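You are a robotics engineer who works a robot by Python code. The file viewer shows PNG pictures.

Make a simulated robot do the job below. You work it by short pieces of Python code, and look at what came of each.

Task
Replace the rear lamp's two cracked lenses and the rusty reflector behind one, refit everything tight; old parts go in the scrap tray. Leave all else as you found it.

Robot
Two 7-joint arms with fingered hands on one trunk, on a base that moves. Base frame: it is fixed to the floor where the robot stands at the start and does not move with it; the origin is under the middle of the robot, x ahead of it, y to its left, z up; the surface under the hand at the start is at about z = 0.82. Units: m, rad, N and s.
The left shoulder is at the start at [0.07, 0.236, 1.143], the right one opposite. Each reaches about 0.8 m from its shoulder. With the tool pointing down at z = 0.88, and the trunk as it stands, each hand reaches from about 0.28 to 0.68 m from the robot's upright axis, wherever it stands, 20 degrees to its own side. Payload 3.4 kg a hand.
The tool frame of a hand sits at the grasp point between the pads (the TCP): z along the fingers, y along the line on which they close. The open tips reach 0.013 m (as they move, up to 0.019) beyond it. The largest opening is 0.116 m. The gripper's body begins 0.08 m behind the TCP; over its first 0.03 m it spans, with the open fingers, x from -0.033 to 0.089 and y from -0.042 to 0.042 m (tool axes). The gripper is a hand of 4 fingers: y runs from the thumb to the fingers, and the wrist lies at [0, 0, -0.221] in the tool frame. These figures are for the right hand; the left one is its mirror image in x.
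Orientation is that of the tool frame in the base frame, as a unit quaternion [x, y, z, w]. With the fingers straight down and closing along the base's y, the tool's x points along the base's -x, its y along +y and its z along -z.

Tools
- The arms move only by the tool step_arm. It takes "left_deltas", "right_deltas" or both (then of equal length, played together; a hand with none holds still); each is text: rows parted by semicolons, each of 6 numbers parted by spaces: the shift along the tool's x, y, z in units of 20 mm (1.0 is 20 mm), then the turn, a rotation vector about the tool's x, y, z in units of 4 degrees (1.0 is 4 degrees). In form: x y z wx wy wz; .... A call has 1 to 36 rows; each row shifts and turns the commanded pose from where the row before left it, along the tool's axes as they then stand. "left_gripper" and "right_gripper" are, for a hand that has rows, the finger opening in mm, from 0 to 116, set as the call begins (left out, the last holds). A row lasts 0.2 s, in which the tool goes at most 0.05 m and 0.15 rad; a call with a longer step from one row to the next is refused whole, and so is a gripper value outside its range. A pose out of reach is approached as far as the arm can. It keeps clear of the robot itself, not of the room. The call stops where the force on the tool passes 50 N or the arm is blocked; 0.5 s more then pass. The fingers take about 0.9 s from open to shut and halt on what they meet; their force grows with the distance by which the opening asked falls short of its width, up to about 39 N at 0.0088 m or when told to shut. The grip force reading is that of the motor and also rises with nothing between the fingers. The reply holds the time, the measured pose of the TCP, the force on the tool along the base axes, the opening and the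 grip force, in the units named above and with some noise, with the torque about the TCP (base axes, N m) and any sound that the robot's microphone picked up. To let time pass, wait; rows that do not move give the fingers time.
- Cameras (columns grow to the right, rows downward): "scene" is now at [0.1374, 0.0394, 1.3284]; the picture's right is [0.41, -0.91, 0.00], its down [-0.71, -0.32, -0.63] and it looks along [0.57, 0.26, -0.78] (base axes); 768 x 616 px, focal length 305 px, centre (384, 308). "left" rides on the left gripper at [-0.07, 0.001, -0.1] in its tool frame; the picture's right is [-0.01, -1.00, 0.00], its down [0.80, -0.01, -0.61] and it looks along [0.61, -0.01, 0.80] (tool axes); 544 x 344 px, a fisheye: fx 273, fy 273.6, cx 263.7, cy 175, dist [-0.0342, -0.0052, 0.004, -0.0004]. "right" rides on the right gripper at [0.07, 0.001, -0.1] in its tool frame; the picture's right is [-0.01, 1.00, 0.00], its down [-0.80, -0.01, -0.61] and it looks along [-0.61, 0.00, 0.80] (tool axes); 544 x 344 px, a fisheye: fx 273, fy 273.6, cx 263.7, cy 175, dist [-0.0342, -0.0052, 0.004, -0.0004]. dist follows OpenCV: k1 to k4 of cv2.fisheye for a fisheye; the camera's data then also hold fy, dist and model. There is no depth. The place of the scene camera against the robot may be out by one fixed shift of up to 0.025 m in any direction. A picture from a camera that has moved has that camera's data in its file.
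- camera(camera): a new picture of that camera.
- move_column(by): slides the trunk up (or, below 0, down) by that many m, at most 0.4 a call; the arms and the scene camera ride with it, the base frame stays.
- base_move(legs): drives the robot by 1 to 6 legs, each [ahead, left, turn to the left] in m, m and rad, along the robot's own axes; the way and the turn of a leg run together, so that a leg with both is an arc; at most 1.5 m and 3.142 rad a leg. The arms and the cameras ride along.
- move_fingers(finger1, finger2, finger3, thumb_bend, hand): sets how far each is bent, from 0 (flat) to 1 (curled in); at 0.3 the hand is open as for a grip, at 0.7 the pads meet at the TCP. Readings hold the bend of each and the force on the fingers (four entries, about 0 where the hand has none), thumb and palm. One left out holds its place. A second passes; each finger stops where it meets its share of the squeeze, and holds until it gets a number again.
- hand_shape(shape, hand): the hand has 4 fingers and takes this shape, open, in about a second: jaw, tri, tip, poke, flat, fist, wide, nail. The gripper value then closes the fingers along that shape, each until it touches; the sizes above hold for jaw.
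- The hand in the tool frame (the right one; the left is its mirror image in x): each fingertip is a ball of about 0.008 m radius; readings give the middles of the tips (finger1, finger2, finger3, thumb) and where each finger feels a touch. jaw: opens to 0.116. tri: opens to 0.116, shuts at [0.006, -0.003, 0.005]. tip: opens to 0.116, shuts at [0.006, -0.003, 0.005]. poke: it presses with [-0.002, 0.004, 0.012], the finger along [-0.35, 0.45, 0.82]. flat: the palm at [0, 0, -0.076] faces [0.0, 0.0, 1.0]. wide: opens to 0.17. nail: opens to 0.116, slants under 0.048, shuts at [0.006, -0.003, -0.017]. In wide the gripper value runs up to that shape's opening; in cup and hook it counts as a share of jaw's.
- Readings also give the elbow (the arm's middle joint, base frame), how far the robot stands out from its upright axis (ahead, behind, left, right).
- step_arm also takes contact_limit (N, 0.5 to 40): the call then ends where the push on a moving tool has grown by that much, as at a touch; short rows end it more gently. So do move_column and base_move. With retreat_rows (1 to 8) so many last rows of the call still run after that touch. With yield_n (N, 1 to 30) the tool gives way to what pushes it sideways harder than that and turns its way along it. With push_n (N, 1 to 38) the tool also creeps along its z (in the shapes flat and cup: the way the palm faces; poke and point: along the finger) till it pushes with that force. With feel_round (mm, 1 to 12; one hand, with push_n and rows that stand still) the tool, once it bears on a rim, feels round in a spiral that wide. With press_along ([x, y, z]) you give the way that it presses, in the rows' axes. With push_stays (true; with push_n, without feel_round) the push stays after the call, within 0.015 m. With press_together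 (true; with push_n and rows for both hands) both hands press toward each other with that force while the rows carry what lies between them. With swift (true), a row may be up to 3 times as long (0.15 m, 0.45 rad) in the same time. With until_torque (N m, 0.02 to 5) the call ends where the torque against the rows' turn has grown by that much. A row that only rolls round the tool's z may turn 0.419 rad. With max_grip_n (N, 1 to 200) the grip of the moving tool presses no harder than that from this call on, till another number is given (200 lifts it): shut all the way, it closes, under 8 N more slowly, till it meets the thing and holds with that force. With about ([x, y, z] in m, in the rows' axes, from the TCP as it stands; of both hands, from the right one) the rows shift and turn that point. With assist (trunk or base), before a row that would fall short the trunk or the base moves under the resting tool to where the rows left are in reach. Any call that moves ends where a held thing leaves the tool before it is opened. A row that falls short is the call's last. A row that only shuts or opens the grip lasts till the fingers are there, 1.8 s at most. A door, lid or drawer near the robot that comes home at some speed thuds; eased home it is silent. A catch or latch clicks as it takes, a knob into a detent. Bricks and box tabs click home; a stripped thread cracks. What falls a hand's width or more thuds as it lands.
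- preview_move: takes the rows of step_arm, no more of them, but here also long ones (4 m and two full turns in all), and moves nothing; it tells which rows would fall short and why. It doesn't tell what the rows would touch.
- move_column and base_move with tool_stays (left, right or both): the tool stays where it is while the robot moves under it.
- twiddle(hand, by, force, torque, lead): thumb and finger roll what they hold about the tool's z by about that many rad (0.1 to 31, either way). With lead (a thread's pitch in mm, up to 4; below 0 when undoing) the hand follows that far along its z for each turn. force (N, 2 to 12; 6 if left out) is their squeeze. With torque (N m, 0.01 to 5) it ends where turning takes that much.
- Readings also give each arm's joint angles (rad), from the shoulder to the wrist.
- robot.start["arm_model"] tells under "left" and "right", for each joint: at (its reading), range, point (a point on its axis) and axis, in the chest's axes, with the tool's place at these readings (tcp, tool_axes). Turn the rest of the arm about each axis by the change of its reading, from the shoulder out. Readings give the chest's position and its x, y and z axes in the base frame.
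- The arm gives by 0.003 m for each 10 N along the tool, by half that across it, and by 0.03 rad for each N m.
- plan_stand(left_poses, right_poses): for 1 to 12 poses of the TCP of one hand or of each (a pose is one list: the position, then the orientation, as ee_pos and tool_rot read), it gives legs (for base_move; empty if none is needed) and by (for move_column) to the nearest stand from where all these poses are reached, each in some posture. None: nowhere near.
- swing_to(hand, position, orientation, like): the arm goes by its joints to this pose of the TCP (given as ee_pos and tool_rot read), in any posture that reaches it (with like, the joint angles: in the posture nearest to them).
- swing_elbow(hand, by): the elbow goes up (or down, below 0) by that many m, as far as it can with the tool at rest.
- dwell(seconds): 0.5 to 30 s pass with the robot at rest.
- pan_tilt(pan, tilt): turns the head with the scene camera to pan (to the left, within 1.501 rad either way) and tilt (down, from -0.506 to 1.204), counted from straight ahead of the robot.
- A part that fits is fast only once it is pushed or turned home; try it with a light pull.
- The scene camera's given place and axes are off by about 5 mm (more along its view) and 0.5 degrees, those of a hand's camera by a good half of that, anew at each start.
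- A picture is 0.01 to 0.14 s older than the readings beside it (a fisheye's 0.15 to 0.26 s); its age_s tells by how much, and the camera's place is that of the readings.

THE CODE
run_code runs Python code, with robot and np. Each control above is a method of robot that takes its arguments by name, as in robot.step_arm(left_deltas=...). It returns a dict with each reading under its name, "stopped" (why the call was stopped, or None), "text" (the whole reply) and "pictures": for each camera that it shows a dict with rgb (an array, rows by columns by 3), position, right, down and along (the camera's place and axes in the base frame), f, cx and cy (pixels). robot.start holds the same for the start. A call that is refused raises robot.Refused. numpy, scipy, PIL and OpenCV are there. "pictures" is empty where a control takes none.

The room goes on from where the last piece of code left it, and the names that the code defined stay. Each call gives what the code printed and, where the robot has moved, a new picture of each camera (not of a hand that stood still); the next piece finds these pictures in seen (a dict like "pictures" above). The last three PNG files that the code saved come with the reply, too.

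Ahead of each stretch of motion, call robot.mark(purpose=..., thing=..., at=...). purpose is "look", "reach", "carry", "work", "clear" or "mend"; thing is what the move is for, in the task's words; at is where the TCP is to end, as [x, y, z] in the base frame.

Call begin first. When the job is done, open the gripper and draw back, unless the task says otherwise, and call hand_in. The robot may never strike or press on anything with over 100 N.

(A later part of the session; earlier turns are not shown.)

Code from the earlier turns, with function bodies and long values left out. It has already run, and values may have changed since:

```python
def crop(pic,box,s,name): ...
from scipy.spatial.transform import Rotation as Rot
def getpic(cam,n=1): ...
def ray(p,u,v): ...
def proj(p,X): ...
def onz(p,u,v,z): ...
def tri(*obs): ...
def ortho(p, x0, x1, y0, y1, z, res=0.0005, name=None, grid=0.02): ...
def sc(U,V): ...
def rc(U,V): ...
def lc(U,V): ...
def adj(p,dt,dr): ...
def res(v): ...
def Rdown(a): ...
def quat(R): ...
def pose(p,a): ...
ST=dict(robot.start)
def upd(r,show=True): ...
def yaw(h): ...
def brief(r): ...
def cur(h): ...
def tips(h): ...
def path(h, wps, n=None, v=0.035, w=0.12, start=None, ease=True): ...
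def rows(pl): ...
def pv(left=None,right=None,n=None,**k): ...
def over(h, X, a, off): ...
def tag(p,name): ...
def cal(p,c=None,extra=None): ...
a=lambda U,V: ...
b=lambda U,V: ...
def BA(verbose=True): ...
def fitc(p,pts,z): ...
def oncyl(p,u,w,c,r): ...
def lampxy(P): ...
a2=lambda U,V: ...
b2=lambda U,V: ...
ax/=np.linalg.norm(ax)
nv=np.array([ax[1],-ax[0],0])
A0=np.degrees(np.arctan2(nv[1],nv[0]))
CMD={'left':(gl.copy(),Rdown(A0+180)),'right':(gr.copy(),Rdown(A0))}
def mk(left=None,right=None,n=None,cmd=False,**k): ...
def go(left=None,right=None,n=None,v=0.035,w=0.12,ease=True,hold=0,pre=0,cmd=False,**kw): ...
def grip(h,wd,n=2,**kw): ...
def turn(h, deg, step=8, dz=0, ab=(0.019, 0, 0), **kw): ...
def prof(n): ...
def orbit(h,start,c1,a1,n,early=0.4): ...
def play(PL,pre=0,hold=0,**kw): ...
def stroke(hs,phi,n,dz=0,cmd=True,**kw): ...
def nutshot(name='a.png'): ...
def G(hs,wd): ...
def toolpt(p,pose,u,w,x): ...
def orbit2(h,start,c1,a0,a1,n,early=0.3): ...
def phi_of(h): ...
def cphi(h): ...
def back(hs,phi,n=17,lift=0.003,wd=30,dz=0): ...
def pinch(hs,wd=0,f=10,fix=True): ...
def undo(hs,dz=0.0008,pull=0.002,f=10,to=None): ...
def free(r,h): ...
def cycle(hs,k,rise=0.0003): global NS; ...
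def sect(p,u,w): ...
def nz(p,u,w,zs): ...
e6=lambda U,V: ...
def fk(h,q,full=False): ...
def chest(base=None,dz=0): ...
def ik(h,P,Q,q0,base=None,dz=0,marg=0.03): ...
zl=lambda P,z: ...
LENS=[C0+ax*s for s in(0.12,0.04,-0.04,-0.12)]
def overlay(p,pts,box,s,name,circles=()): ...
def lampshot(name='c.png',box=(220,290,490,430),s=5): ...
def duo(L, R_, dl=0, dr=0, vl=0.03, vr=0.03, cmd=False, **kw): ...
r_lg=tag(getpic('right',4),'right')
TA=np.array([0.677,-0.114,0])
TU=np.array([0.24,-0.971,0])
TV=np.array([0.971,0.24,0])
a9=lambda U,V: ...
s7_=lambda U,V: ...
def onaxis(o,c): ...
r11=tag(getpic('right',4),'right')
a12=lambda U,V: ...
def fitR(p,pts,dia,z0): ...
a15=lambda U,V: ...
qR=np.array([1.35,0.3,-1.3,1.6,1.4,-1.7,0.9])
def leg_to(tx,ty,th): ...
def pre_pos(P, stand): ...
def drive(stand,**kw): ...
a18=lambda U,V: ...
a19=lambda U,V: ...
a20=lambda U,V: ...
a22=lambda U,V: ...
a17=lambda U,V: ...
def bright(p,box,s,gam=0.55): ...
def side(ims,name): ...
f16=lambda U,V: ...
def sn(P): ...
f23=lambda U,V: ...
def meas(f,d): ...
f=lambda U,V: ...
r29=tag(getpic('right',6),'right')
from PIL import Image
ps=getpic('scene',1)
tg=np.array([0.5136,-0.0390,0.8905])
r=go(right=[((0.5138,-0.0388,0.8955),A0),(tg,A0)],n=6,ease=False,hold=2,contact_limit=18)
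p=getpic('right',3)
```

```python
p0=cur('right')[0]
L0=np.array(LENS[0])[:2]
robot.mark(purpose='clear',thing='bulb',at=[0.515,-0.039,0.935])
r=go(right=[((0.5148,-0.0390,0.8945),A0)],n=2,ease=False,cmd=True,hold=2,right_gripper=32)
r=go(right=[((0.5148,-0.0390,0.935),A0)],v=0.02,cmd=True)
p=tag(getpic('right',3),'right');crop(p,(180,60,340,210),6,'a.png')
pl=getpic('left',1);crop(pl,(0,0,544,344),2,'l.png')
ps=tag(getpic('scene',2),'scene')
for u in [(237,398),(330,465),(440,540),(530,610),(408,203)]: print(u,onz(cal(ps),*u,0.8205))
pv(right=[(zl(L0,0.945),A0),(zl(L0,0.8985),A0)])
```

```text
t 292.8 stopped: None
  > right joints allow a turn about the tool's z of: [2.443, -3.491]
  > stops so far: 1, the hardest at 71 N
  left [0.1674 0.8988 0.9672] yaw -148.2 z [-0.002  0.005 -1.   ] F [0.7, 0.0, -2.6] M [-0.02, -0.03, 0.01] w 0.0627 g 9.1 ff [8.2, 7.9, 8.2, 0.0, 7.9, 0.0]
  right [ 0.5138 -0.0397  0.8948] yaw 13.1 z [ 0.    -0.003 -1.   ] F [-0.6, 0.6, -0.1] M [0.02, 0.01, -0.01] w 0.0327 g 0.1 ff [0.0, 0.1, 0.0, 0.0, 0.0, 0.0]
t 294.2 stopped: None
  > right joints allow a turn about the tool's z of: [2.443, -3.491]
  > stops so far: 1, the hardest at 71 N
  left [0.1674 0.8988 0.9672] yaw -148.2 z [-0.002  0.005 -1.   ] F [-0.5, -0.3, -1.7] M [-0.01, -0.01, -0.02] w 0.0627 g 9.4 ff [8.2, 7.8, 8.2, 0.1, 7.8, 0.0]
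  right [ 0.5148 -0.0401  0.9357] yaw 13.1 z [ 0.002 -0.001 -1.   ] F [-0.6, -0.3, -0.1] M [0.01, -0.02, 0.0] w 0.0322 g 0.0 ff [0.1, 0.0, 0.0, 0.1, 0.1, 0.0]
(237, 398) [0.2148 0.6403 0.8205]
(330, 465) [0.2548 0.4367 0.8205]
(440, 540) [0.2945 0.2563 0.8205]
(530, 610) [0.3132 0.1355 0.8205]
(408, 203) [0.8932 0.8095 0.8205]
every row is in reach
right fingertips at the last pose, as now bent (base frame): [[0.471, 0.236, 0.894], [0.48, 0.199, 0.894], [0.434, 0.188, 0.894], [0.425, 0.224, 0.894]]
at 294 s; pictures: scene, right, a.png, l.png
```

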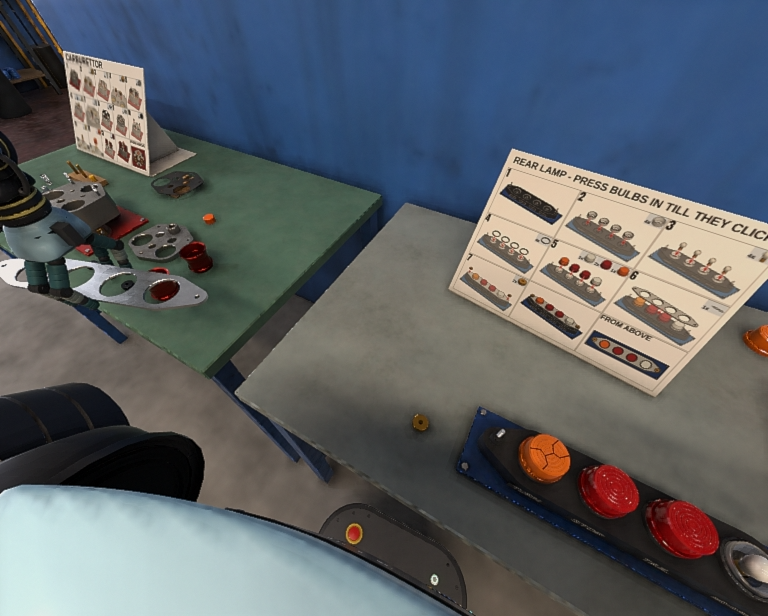

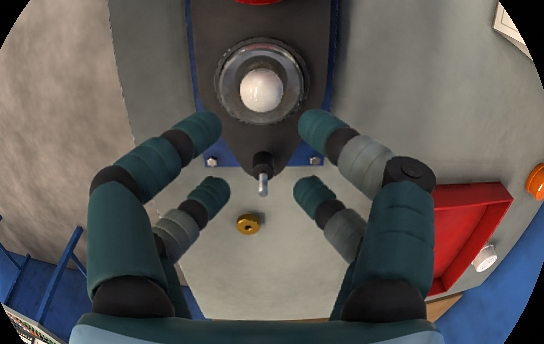

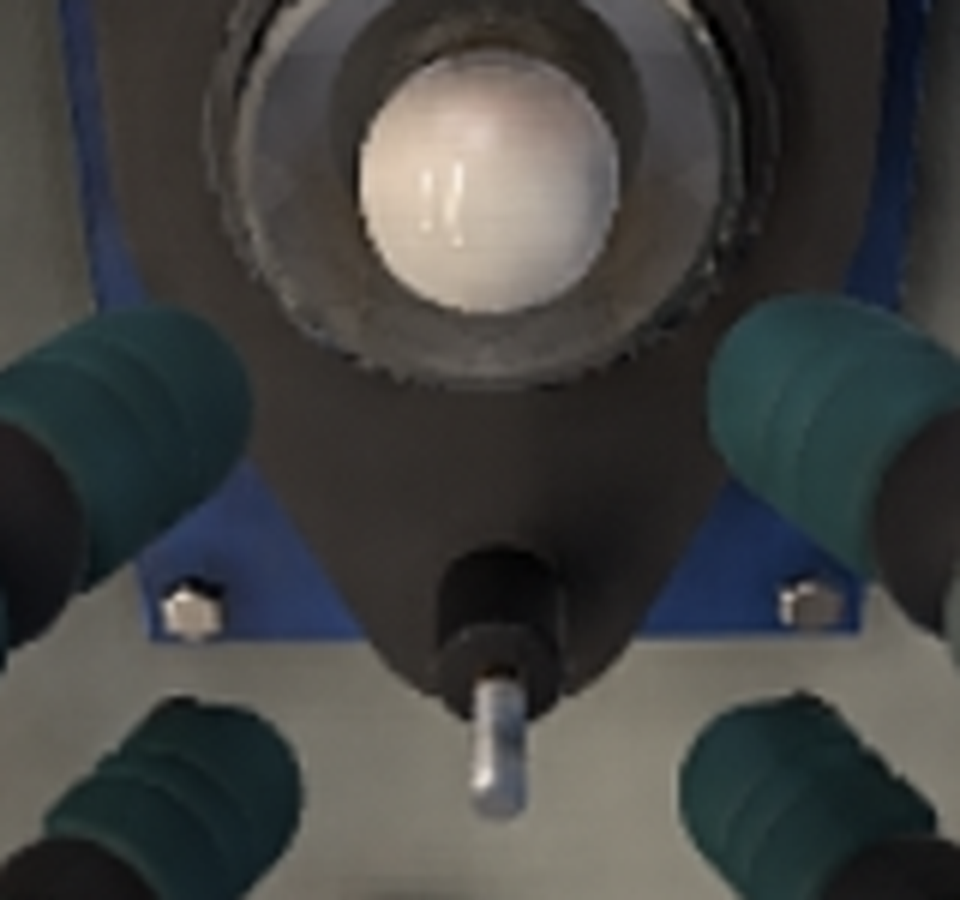

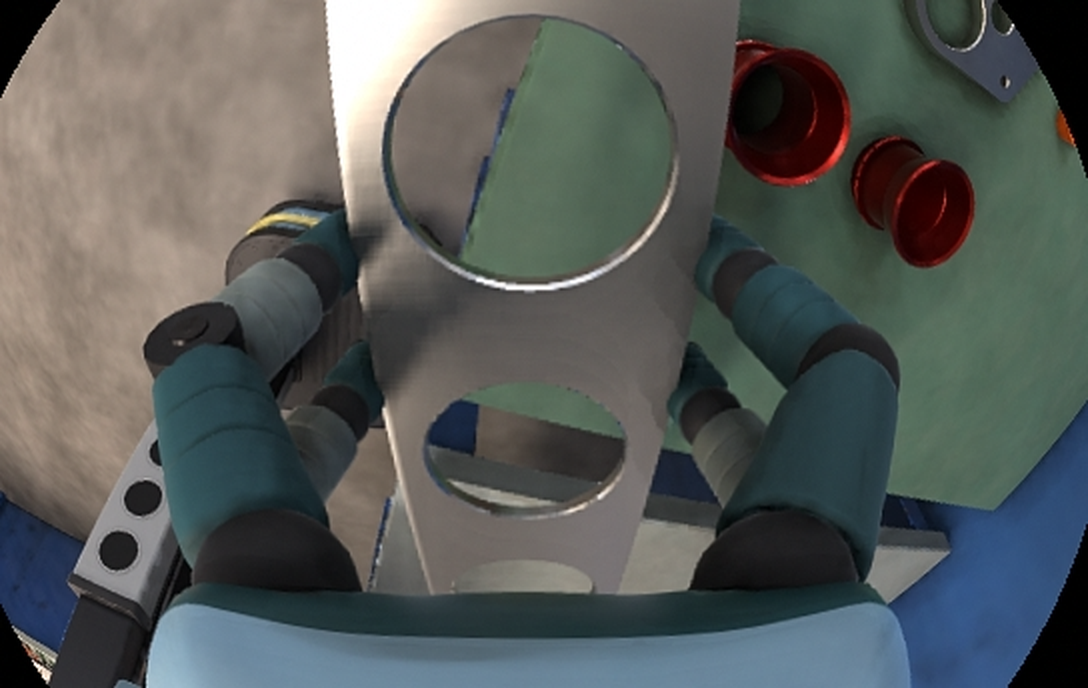

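```python
print(robot.start['arm_model']['right'])
ps=tag(getpic('scene',3),'scene')
pr=tag(getpic('right',3),'right')
crop(pr,(440,120,544,300),6,'a.png')
```

```text
{'at': [1.4282, 0.30124, -1.08106, 1.54793, 1.40831, -2.01027, -0.39514], 'range': [[-1.15192, 2.96706], [-0.40143, 2.56563], [-2.56563, 2.56563], [0.03491, 2.51327], [-2.86234, 2.86234], [-2.00713, 2.00713], [-3.00197, 3.00197]], 'point': [[0.0686, -0.1699, -0.0011], [0.0686, -0.2368, -0.0011], [0.1462, -0.2612, -0.0122], [0.3365, -0.2938, -0.0257], [0.3971, -0.2217, 0.0116], [0.4687, -0.0493, 0.0995], [0.4688, -0.0493, 0.0445]], 'axis': [[0.0, -1.0, -0.0006], [-0.1409, 0.0006, -0.99], [0.9454, -0.2966, -0.1348], [-0.0139, -0.4498, 0.893], [0.347, 0.8354, 0.4262], [0.9231, -0.3844, 0.0019], [0.0021, 0.0, -1.0]], 'slides': [False, False, False, False, False, False, False], 'tcp': [0.4692, -0.0493, -0.1219], 'tool_axes': [[-1.0, -0.0006, -0.0021], [-0.0006, 1.0, 0.0], [0.0021, 0.0, -1.0]]}
at 294 s; pictures: a.png
```

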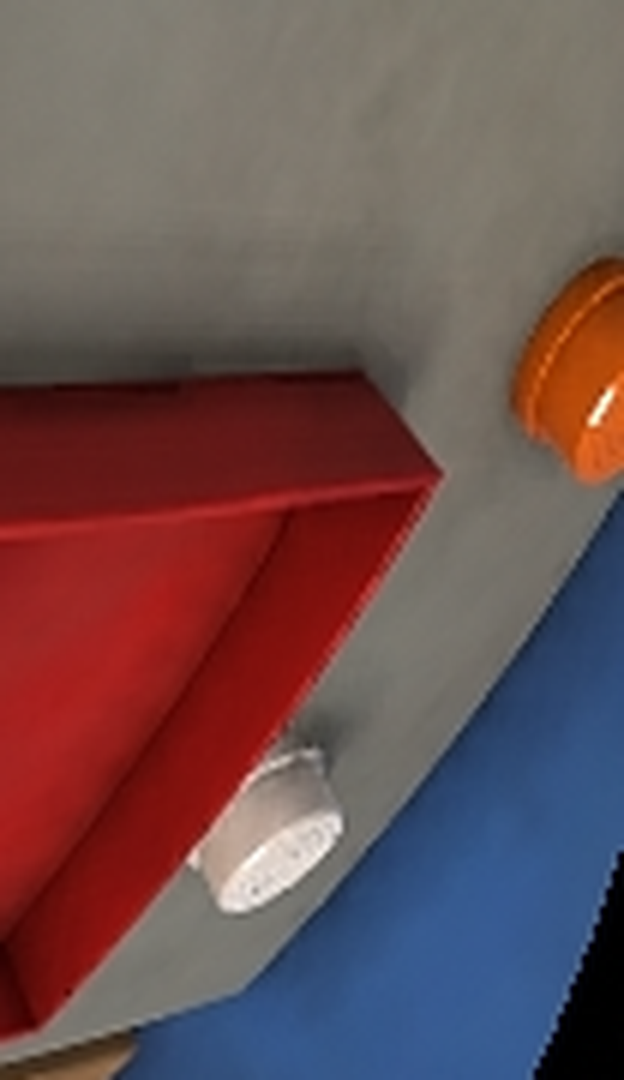

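```python
import time
qc=np.array(ST['right_joint angles']);print(qc,qR)
NO=np.array([0.978,-0.033]);NW=np.array([0.985,-0.218]);TO=np.array(TA)[:2]+0.11*np.array(TU)[:2]+0.11*np.array(TV)[:2]
L3=np.array(LENS[3])[:2]
def best(P,b,yaws,q0=qc):
    out=[]
    for a in yaws:
        q,e,el=ik('right',P,Rdown(a),q0,base=b,marg=0.06);out.append((round(e,3),a,q,el))
    return out
t0=time.time()
for h in (0.5,0.7,0.9,1.1):
  for b in [(0.2,0.05),(0.25,0.05),(0.25,0.0),(0.3,0.0),(0.2,-0.12),(0.25,-0.12),(0.3,-0.12)]:
    B=(b[0],b[1],h);s=''
    for nm,P in (('NO',zl(NO,0.845)),('c1',zl(L0,0.8985)),('NW',zl(NW,0.845)),('c4',zl(L3,0.8985))):
        o=best(P,B,[A0,A0+45,A0+90]);s+=' %s %s'%(nm,[x[0] for x in o])
    print(B,s.replace('np.float64',''))
print(time.time()-t0)
```

```text
[ 1.232  1.925 -1.239  2.375  1.658 -1.496  0.559] [ 1.35  0.3  -1.3   1.6   1.4  -1.7   0.9 ]
(0.2, 0.05, 0.5)  NO [(0.02), (0.02), (0.02)] c1 [(0.0), (0.0), (0.0)] NW [(0.024), (0.024), (0.024)] c4 [(0.042), (0.042), (0.042)]
(0.25, 0.05, 0.5)  NO [(0.0), (0.0), (0.0)] c1 [(0.0), (0.0), (0.0)] NW [(0.0), (0.0), (0.0)] c4 [(0.062), (0.063), (0.063)]
(0.25, 0.0, 0.5)  NO [(0.0), (0.0), (0.0)] c1 [(0.0), (0.0), (0.0)] NW [(0.0), (0.0), (0.0)] c4 [(0.04), (0.04), (0.04)]
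(0.3, 0.0, 0.5)  NO [(0.0), (0.0), (0.0)] c1 [(0.0), (0.0), (0.0)] NW [(0.0), (0.0), (0.0)] c4 [(0.05), (0.05), (0.05)]
(0.2, -0.12, 0.5)  NO [(0.048), (0.048), (0.048)] c1 [(0.0), (0.0), (0.0)] NW [(0.023), (0.023), (0.023)] c4 [(0.0), (0.0), (0.0)]
(0.25, -0.12, 0.5)  NO [(0.021), (0.021), (0.021)] c1 [(0.004), (0.004), (0.004)] NW [(0.0), (0.0), (0.0)] c4 [(0.0), (0.0), (0.0)]
(0.3, -0.12, 0.5)  NO [(0.0), (0.0), (0.0)] c1 [(0.017), (0.017), (0.017)] NW [(0.0), (0.0), (0.0)] c4 [(0.0), (0.0), (0.0)]
(0.2, 0.05, 0.7)  NO [(0.0), (0.0), (0.0)] c1 [(0.0), (0.0), (0.0)] NW [(0.011), (0.011), (0.011)] c4 [(0.069), (0.069), (0.069)]
(0.25, 0.05, 0.7)  NO [(0.0), (0.0), (0.0)] c1 [(0.0), (0.0), (0.0)] NW [(0.0), (0.0), (0.0)] c4 [(0.09), (0.09), (0.09)]
(0.25, 0.0, 0.7)  NO [(0.0), (0.0), (0.0)] c1 [(0.0), (0.0), (0.0)] NW [(0.0), (0.0), (0.0)] c4 [(0.066), (0.066), (0.066)]
(0.3, 0.0, 0.7)  NO [(0.0), (0.0), (0.0)] c1 [(0.0), (0.0), (0.0)] NW [(0.0), (0.0), (0.0)] c4 [(0.073), (0.073), (0.073)]
(0.2, -0.12, 0.7)  NO [(0.022), (0.022), (0.022)] c1 [(0.0), (0.0), (0.0)] NW [(0.004), (0.004), (0.004)] c4 [(0.0), (0.0), (0.0)]
(0.25, -0.12, 0.7)  NO [(0.0), (0.0), (0.0)] c1 [(0.0), (0.0), (0.0)] NW [(0.0), (0.0), (0.0)] c4 [(0.004), (0.004), (0.004)]
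(0.3, -0.12, 0.7)  NO [(0.0), (0.0), (0.0)] c1 [(0.0), (0.0), (0.0)] NW [(0.0), (0.0), (0.0)] c4 [(0.007), (0.007), (0.007)]
(0.2, 0.05, 0.9)  NO [(0.0), (0.0), (0.0)] c1 [(0.0), (0.0), (0.0)] NW [(0.005), (0.005), (0.005)] c4 [(0.09), (0.09), (0.09)]
(0.25, 0.05, 0.9)  NO [(0.0), (0.0), (0.0)] c1 [(0.0), (0.0), (0.0)] NW [(0.0), (0.0), (0.0)] c4 [(0.115), (0.115), (0.115)]
(0.25, 0.0, 0.9)  NO [(0.0), (0.0), (0.0)] c1 [(0.0), (0.0), (0.0)] NW [(0.0), (0.0), (0.0)] c4 [(0.094), (0.094), (0.094)]
(0.3, 0.0, 0.9)  NO [(0.0), (0.0), (0.0)] c1 [(0.0), (0.0), (0.0)] NW [(0.0), (0.0), (0.0)] c4 [(0.096), (0.096), (0.096)]
(0.2, -0.12, 0.9)  NO [(0.002), (0.002), (0.002)] c1 [(0.0), (0.0), (0.0)] NW [(0.0), (0.0), (0.0)] c4 [(0.022), (0.022), (0.022)]
(0.25, -0.12, 0.9)  NO [(0.0), (0.0), (0.0)] c1 [(0.0), (0.0), (0.0)] NW [(0.0), (0.0), (0.0)] c4 [(0.03), (0.03), (0.03)]
(0.3, -0.12, 0.9)  NO [(0.0), (0.0), (0.0)] c1 [(0.0), (0.0), (0.0)] NW [(0.0), (0.0), (0.0)] c4 [(0.031), (0.031), (0.031)]
(0.2, 0.05, 1.1)  NO [(0.0), (0.0), (0.0)] c1 [(0.022), (0.022), (0.022)] NW [(0.006), (0.006), (0.006)] c4 [(0.097), (0.097), (0.097)]
(0.25, 0.05, 1.1)  NO [(0.0), (0.0), (0.0)] c1 [(0.02), (0.02), (0.02)] NW [(0.0), (0.0), (0.0)] c4 [(0.12), (0.12), (0.12)]
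(0.25, 0.0, 1.1)  NO [(0.0), (0.0), (0.0)] c1 [(0.0), (0.0), (0.0)] NW [(0.0), (0.0), (0.0)] c4 [(0.12), (0.12), (0.12)]
(0.3, 0.0, 1.1)  NO [(0.0), (0.0), (0.0)] c1 [(0.0), (0.0), (0.0)] NW [(0.0), (0.0), (0.0)] c4 [(0.114), (0.114), (0.114)]
(0.2, -0.12, 1.1)  NO [(0.0), (0.0), (0.0)] c1 [(0.0), (0.0), (0.0)] NW [(0.0), (0.0), (0.0)] c4 [(0.049), (0.049), (0.049)]
(0.25, -0.12, 1.1)  NO [(0.0), (0.0), (0.0)] c1 [(0.0), (0.0), (0.0)] NW [(0.0), (0.0), (0.0)] c4 [(0.056), (0.056), (0.056)]
(0.3, -0.12, 1.1)  NO [(0.0), (0.0), (0.0)] c1 [(0.0), (0.0), (0.0)] NW [(0.0), (0.0), (0.0)] c4 [(0.055), (0.055), (0.055)]
21.905535221099854
at 294 s; pictures: none, as the robot has not moved
```

```python
pl=tag(getpic('left',3),'left')
crop(pl,(0,80,200,344),4,'a.png')
x,y,h=ST['robot x, y, heading'];Rb=Rot.from_euler('z',-h).as_matrix()
q=cal(pl);c=np.array(q['position'])
for u in [(35,290),(73,305),(78,215),(60,340),(25,340),(100,255)]:
    d=onz(q,*u,0.0)-c;cr=Rb@(c-[x,y,0]);dr=Rb@d
    print(u,[np.round(cr+dr*((yy-cr[1])/dr[1]),3) for yy in (0.06,0)])
```

```text
(35, 290) [array([-0.19 ,  0.06 ,  0.894]), array([-0.232,  0.   ,  0.877])]
(73, 305) [array([-0.067,  0.06 ,  0.888]), array([-0.097,  0.   ,  0.87 ])]
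(78, 215) [array([-0.174,  0.06 ,  0.614]), array([-0.215,  0.   ,  0.57 ])]
(60, 340) [array([-0.071,  0.06 ,  0.989]), array([-0.101,  0.   ,  0.981])]
(25, 340) [array([-0.165,  0.06 ,  1.034]), array([-0.205,  0.   ,  1.031])]
(100, 255) [array([-0.047,  0.06 ,  0.724]), array([-0.075,  0.   ,  0.69 ])]
at 294 s; pictures: a.png
```

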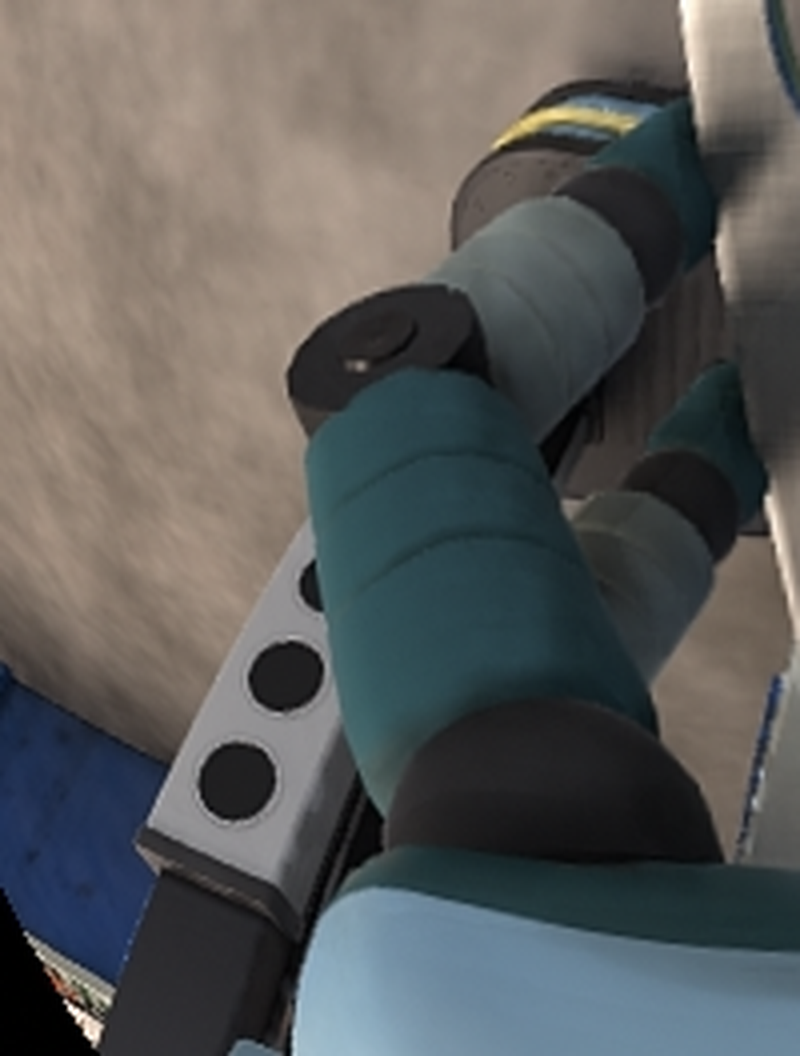

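```python
def pose(P,a): return list(map(float,P))+Rot.from_matrix(Rdown(a)).as_quat().tolist()
def stand_after(legs):
    x,y,h=ST['robot x, y, heading']
    for a,b,t in legs:
        V=np.eye(2) if abs(t)<1e-6 else np.array([[np.sin(t)/t,-(1-np.cos(t))/t],[(1-np.cos(t))/t,np.sin(t)/t]])
        d=Rot.from_euler('z',h).apply(np.r_[V@[a,b],0]);x+=d[0];y+=d[1];h+=t
    return np.round([x,y,h],3)
for nm,ps_ in (('all',[pose(zl(L0,0.8985),A0+30),pose(zl(TO,0.847),A0+80),pose(zl(NO,0.845),A0+30),pose(zl(NW,0.845),A0+30)]),
               ('NO+c1',[pose(zl(L0,0.8985),A0+30),pose(zl(NO,0.845),A0+30)]),('NO',[pose(zl(NO,0.845),A0+30),pose(zl(NW,0.845),A0+30)])):
    r=robot.plan_stand(right_poses=ps_);print(nm,r['text'],stand_after(r['legs']) if r.get('legs') is not None else None)
def relb(P,B): return np.round(Rot.from_euler('z',-B[2]).apply([P[0]-B[0],P[1]-B[1],0])[:2],3)
for B in [(0.24,-0.03,0.75),(0.26,-0.05,0.7),(0.26,-0.06,0.8),(0.28,-0.08,0.7)]:
    print(B)
    for nm,P in (('c1',zl(L0,0.8985)),('TO',zl(TO,0.847)),('NO',zl(NO,0.845)),('NW',zl(NW,0.845))):
        q,e,el=ik('right',P,Rdown(A0+30),qR,base=B,marg=0.06);print('  ',nm,relb(P,B),round(e,4),np.round(q,2),np.round(el,3))
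```

```text
all legs: [[0.15, -0.3, 0.0], [0.0, 0.0, 0.262]]
by: 0.0 [0.349 0.004 0.582]
NO+c1 legs: [[0.15, -0.225, 0.0], [0.0, 0.0, 0.262]]
by: 0.0 [0.326 0.076 0.582]
NO legs: [[0.15, -0.3, 0.0], [0.0, 0.0, 0.262]]
by: 0.0 [0.349 0.004 0.582]
(0.24, -0.03, 0.75)
   c1 [0.321 0.031] 0.0 [ 1.25  0.22 -1.39  1.96  1.32 -1.79  1.68] [ 0.664 -0.002  1.062]
   TO [ 0.305 -0.509] 0.0 [ 1.27  1.88 -1.58  1.97  1.54 -1.27  0.08] [ 0.595 -0.39   1.159]
   NO [ 0.538 -0.505] 0.0 [ 1.25  0.97 -1.27  0.89  1.41 -1.49 -0.11] [ 0.72  -0.193  1.096]
   NW [ 0.417 -0.645] 0.0 [ 1.15  1.33 -1.29  0.92  1.57 -1.42 -0.43] [ 0.692 -0.287  1.113]
(0.26, -0.05, 0.7)
   c1 [0.317 0.075] 0.0 [ 1.27  0.06 -1.41  1.82  1.31 -1.78  1.65] [ 0.658 -0.008  1.065]
   TO [ 0.328 -0.465] 0.0 [ 1.25  1.79 -1.53  2.03  1.51 -1.29  0.19] [ 0.618 -0.415  1.154]
   NO [ 0.56 -0.45] 0.0 [ 1.27  0.88 -1.28  0.94  1.39 -1.5  -0.03] [ 0.734 -0.214  1.093]
   NW [ 0.446 -0.596] 0.0 [ 1.17  1.3  -1.29  1.06  1.53 -1.42 -0.31] [ 0.702 -0.322  1.112]
(0.26, -0.06, 0.8)
   c1 [0.33 0.05] 0.0 [ 1.26  0.15 -1.39  1.87  1.31 -1.78  1.71] [0.67  0.004 1.063]
   TO [ 0.287 -0.488] 0.0 [ 1.27  1.95 -1.6   2.08  1.52 -1.26  0.19] [ 0.618 -0.411  1.164]
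   NO [ 0.52  -0.496] 0.0 [ 1.22  1.07 -1.27  1.07  1.43 -1.48  0.02] [ 0.744 -0.226  1.097]
   NW [ 0.392 -0.63 ] 0.0 [ 1.17  1.48 -1.38  1.16  1.62 -1.36 -0.29] [ 0.707 -0.327  1.127]
(0.28, -0.08, 0.7)
   c1 [0.321 0.111] 0.0 [ 1.3  -0.07 -1.44  1.67  1.31 -1.75  1.64] [ 0.655 -0.012  1.074]
   TO [ 0.332 -0.429] 0.0 [ 1.23  1.75 -1.52  2.11  1.48 -1.3   0.32] [ 0.648 -0.439  1.151]
   NO [ 0.564 -0.414] 0.0 [ 1.27  0.86 -1.29  1.02  1.38 -1.51  0.08] [ 0.754 -0.238  1.091]
   NW [ 0.45 -0.56] 0.0 [ 1.17  1.33 -1.31  1.22  1.53 -1.42 -0.18] [ 0.719 -0.359  1.114]
at 294 s; pictures: scene
```

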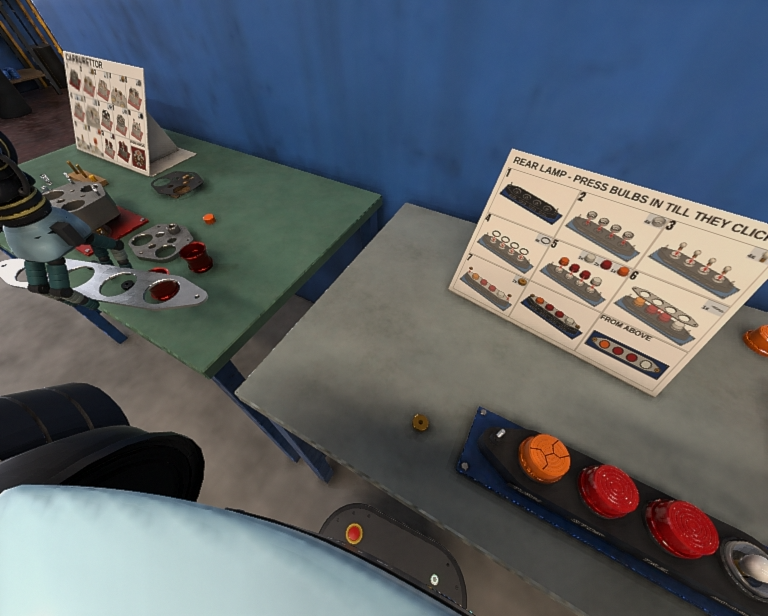

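```python
robot.mark(purpose='reach',thing='cracked orange lens',at=zl(L0,0.8985).tolist())
r=go(right=[(zl(L0-0.05*ax[:2],0.943),A0),(zl(L0,0.932),A0)],v=0.035,cmd=True,right_gripper=58)
p=tag(getpic('right',3),'right')
overlay(p,[],(170,40,360,200),5,'a.png',[(zl(L0,0.9052),0.0253),(zl(L0,0.8745),0.029)])
```

```text
t 296.8 stopped: None
  > right joints allow a turn about the tool's z of: [1.396, -4.538]
  > stops so far: 1, the hardest at 71 N
  left [0.1676 0.8992 0.9669] yaw -148.2 z [-0.002  0.005 -1.   ] F [0.1, -0.2, -1.6] M [-0.03, 0.01, 0.0] w 0.0627 g 8.9 ff [8.2, 7.9, 8.2, 0.1, 7.9, 0.0]
  right [0.4545 0.2119 0.9323] yaw 13.1 z [ 0.002 -0.004 -1.   ] F [-0.6, 0.3, 0.4] M [0.04, 0.0, 0.0] w 0.0576 g 0.1 ff [0.1, 0.1, 0.0, 0.0, 0.0, 0.0]
at 297 s; pictures: scene, right, a.png
```

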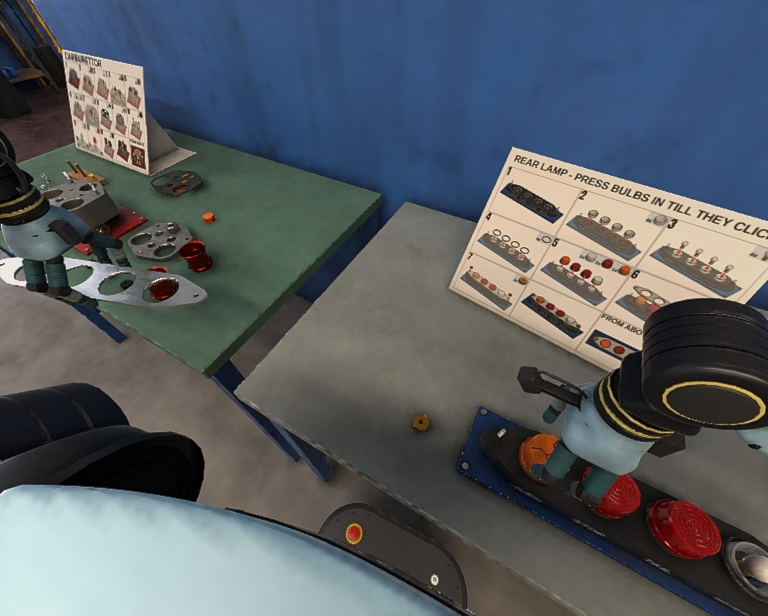

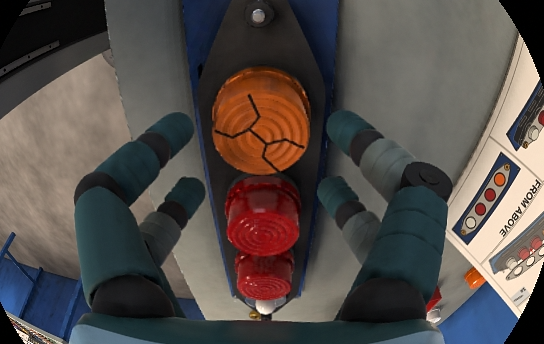

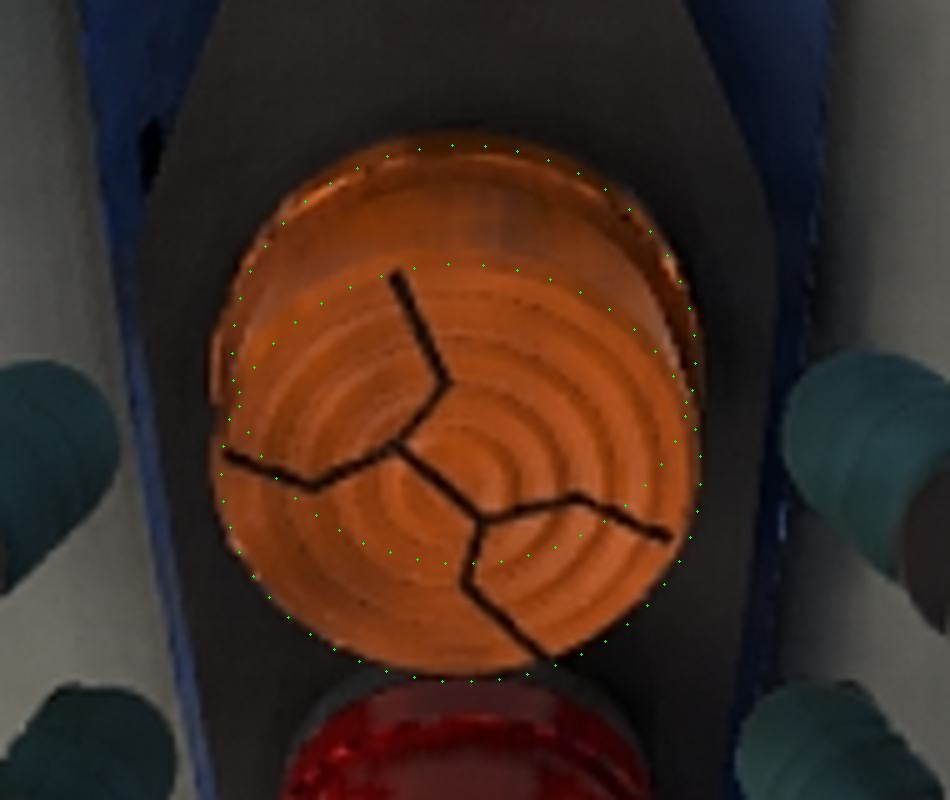

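```python
r=go(right=[(zl(L0,0.8985),A0)],v=0.02,cmd=True)
r=grip('right',0,n=1,max_grip_n=8)
r_lg1=tag(getpic('right',3),'right');G1=cur('right')
crop(r_lg1,(170,60,360,230),5,'a.png');crop(r_lg,(170,60,360,230),5,'b.png')
```

```text
t 298.0 stopped: None
  > right joints allow a turn about the tool's z of: [1.396, -4.538]
  > stops so far: 1, the hardest at 71 N
  left [0.1676 0.8992 0.9669] yaw -148.2 z [-0.002  0.005 -1.   ] F [0.5, 0.3, -2.1] M [-0.03, -0.01, -0.04] w 0.0627 g 9.1 ff [8.2, 7.9, 8.2, 0.0, 7.9, 0.1]
  right [0.4554 0.2105 0.8987] yaw 13.1 z [ 0.    -0.003 -1.   ] F [-0.6, 0.1, 0.2] M [0.01, -0.01, -0.02] w 0.0576 g 0.0 ff [0.0, 0.1, 0.0, 0.0, 0.0, 0.1]
t 299.4 stopped: None
  > right joints allow a turn about the tool's z of: [1.396, -4.538]
  > stops so far: 1, the hardest at 71 N
  left [0.1676 0.8992 0.9669] yaw -148.2 z [-0.002  0.005 -1.   ] F [0.4, 0.4, -2.7] M [0.05, 0.01, -0.02] w 0.0627 g 8.6 ff [8.2, 7.9, 8.2, 0.0, 7.9, 0.0]
  right [0.4555 0.2105 0.8987] yaw 13.1 z [ 0.    -0.003 -1.   ] F [-0.2, 0.7, 0.0] M [-0.02, 0.02, 0.01] w 0.036 g 5.7 ff [5.0, 4.8, 4.7, 0.0, 4.9, 0.0]
  tips [[0.0194, 0.0255, 0.0047], [-0.018, 0.0249, 0.0052], [-0.019, -0.0243, 0.0045], [0.0176, -0.0261, 0.0034]] touch [[0.0154, 0.0214, 0.0053], [-0.0144, 0.02, 0.0051], [-0.0147, -0.0194, 0.0052], [0.0139, -0.0211, 0.004]]
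at 299 s; pictures: scene, right, a.png, b.png
```

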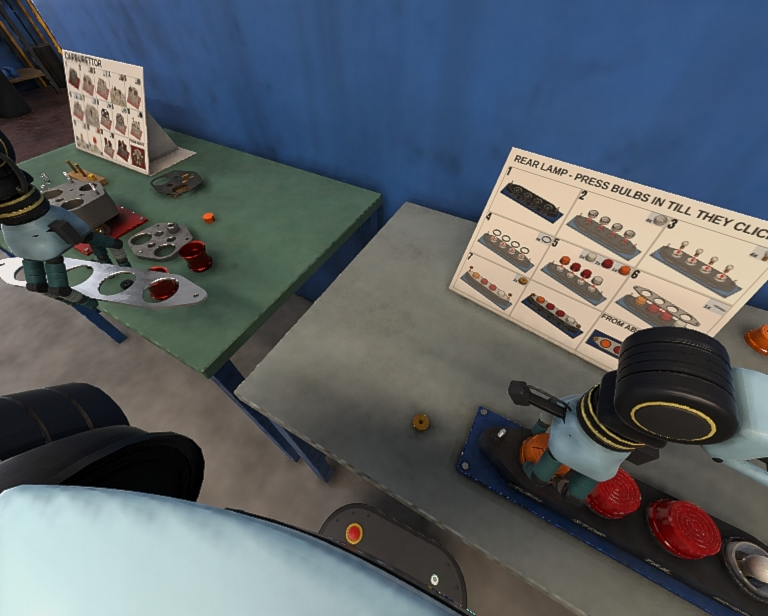

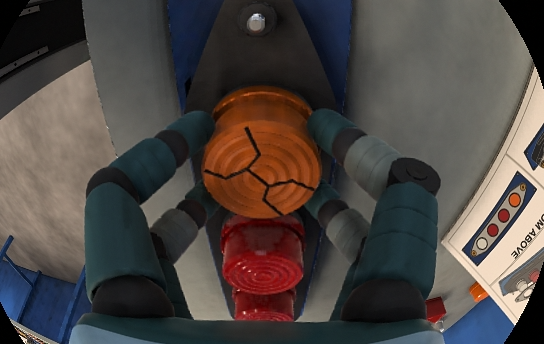

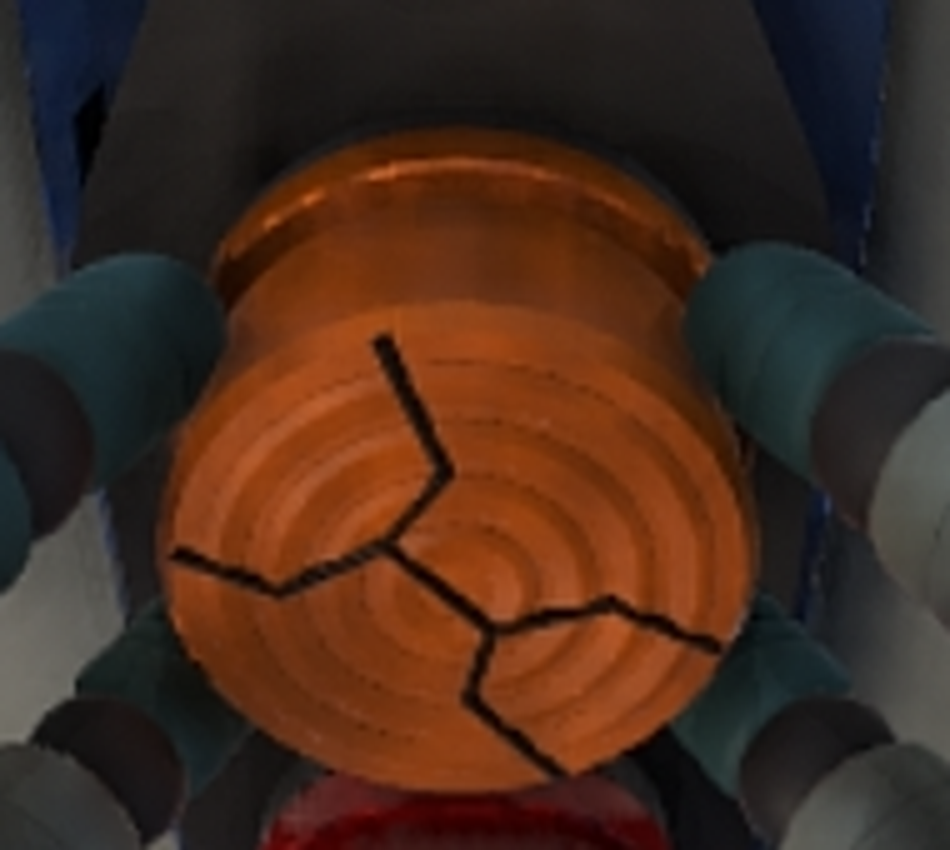

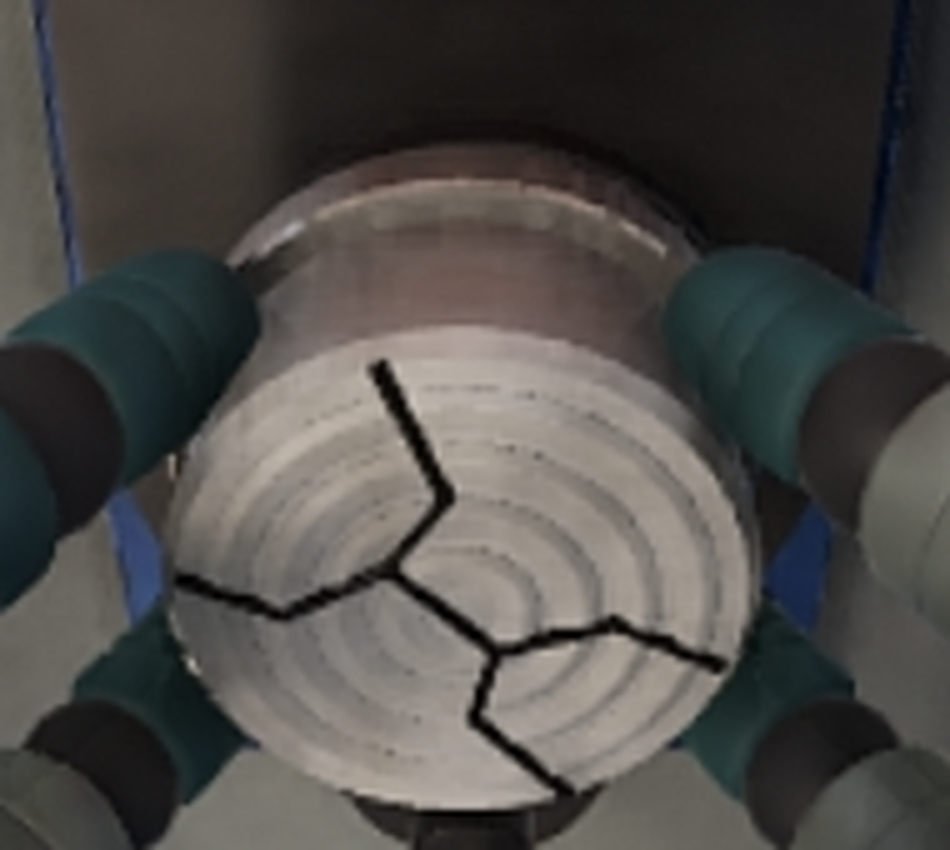

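```python
robot.mark(purpose='carry',thing='cracked orange lens',at=zl(TO,0.848).tolist())
r=go(right=[(zl(L0,0.955),A0)],v=0.016,cmd=True,pre=1)
p=tag(getpic('right',3),'right');crop(p,(170,0,360,230),4,'a.png')
ps=tag(getpic('scene',3),'scene');crop(ps,(470,400,640,530),6,'b.png')
```

```text
t 301.5 stopped: None
  > right joints allow a turn about the tool's z of: [1.396, -4.538]
  > stops so far: 1, the hardest at 71 N
  left [0.1676 0.8992 0.9669] yaw -148.2 z [-0.002  0.005 -1.   ] F [0.0, -0.8, -1.0] M [-0.02, 0.0, -0.03] w 0.0627 g 9.6 ff [8.2, 7.9, 8.2, 0.1, 7.8, 0.0]
  right [0.455  0.2115 0.9549] yaw 13.1 z [ 0.    -0.003 -1.   ] F [0.1, 0.0, -0.6] M [0.01, -0.01, 0.02] w 0.036 g 5.8 ff [5.4, 5.1, 5.4, 0.0, 5.0, 0.1]
at 301 s; pictures: scene, right, a.png, b.png
```

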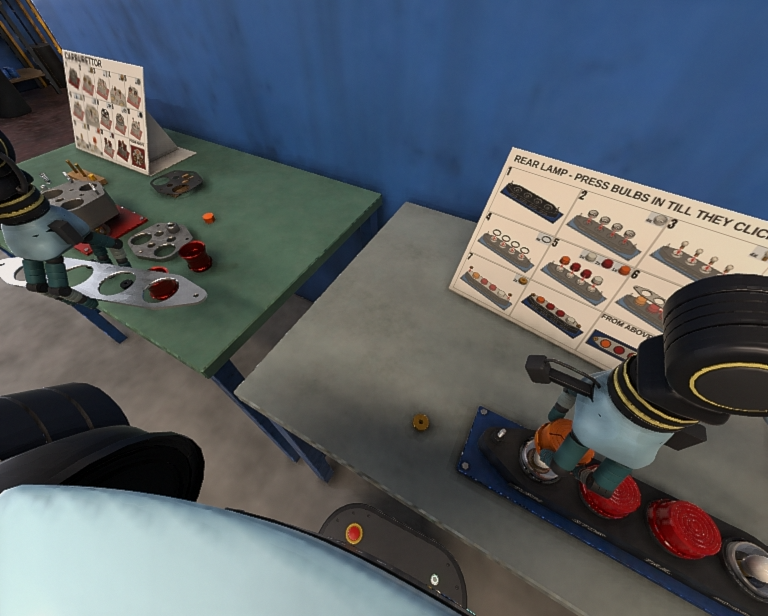

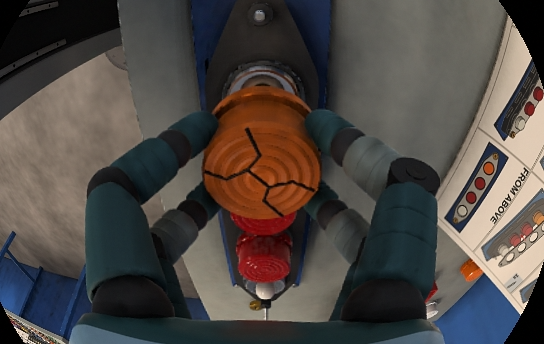

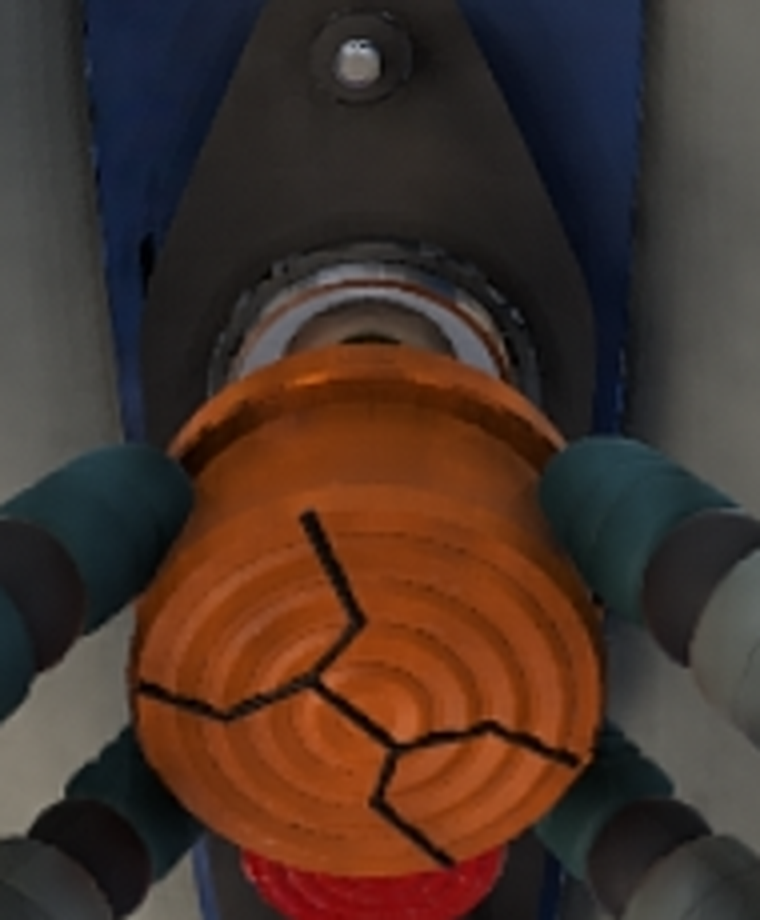

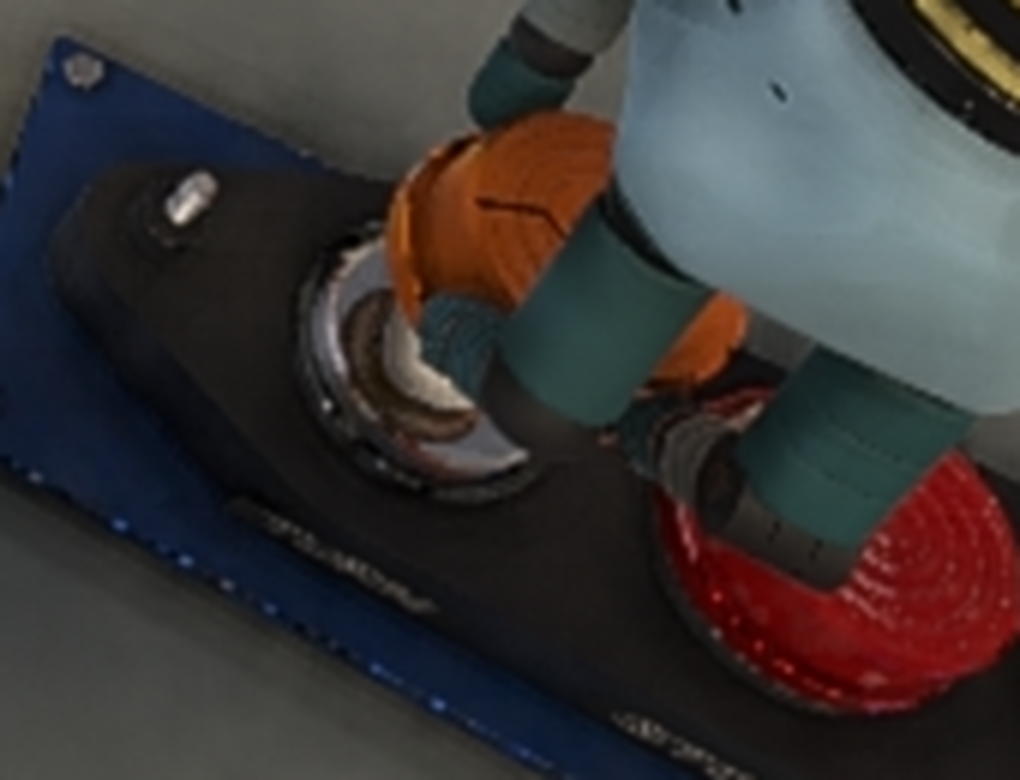

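```python
S2=(0.26,-0.05,0.75)
print(leg_to(*S2))
r=drive(S2)
robot.mark(purpose='look',thing='new lenses',at=cur('right')[0].tolist())
r=upd(robot.pan_tilt(pan=-0.6,tilt=0.8),False)
ps=tag(getpic('scene',4),'scene');Image.fromarray(ps['rgb']).resize((1152,924),Image.LANCZOS).save('s.png')
```

```text
[-0.022276254070748083, -0.3287388094017615, 0.43]
t 303.8 stopped: None
  > stops so far: 1, the hardest at 71 N
  left [0.0365 0.5697 0.9653] yaw -123.7 z [-0.003  0.005 -1.   ] F [-0.7, -0.1, -2.4] M [-0.01, -0.02, 0.0] w 0.0624 g 9.4 ff [8.1, 8.0, 8.2, 0.0, 7.8, 0.0]
  right [0.5823 0.0613 0.9552] yaw 37.6 z [ 0.004 -0.002 -1.   ] F [0.2, 0.0, -0.2] M [-0.02, -0.01, 0.01] w 0.036 g 5.2 ff [5.4, 5.1, 5.3, 0.0, 5.1, 0.0]
  base [0.2623, -0.0544, 0.748]
at 305 s; pictures: scene, right, left, s.png
```

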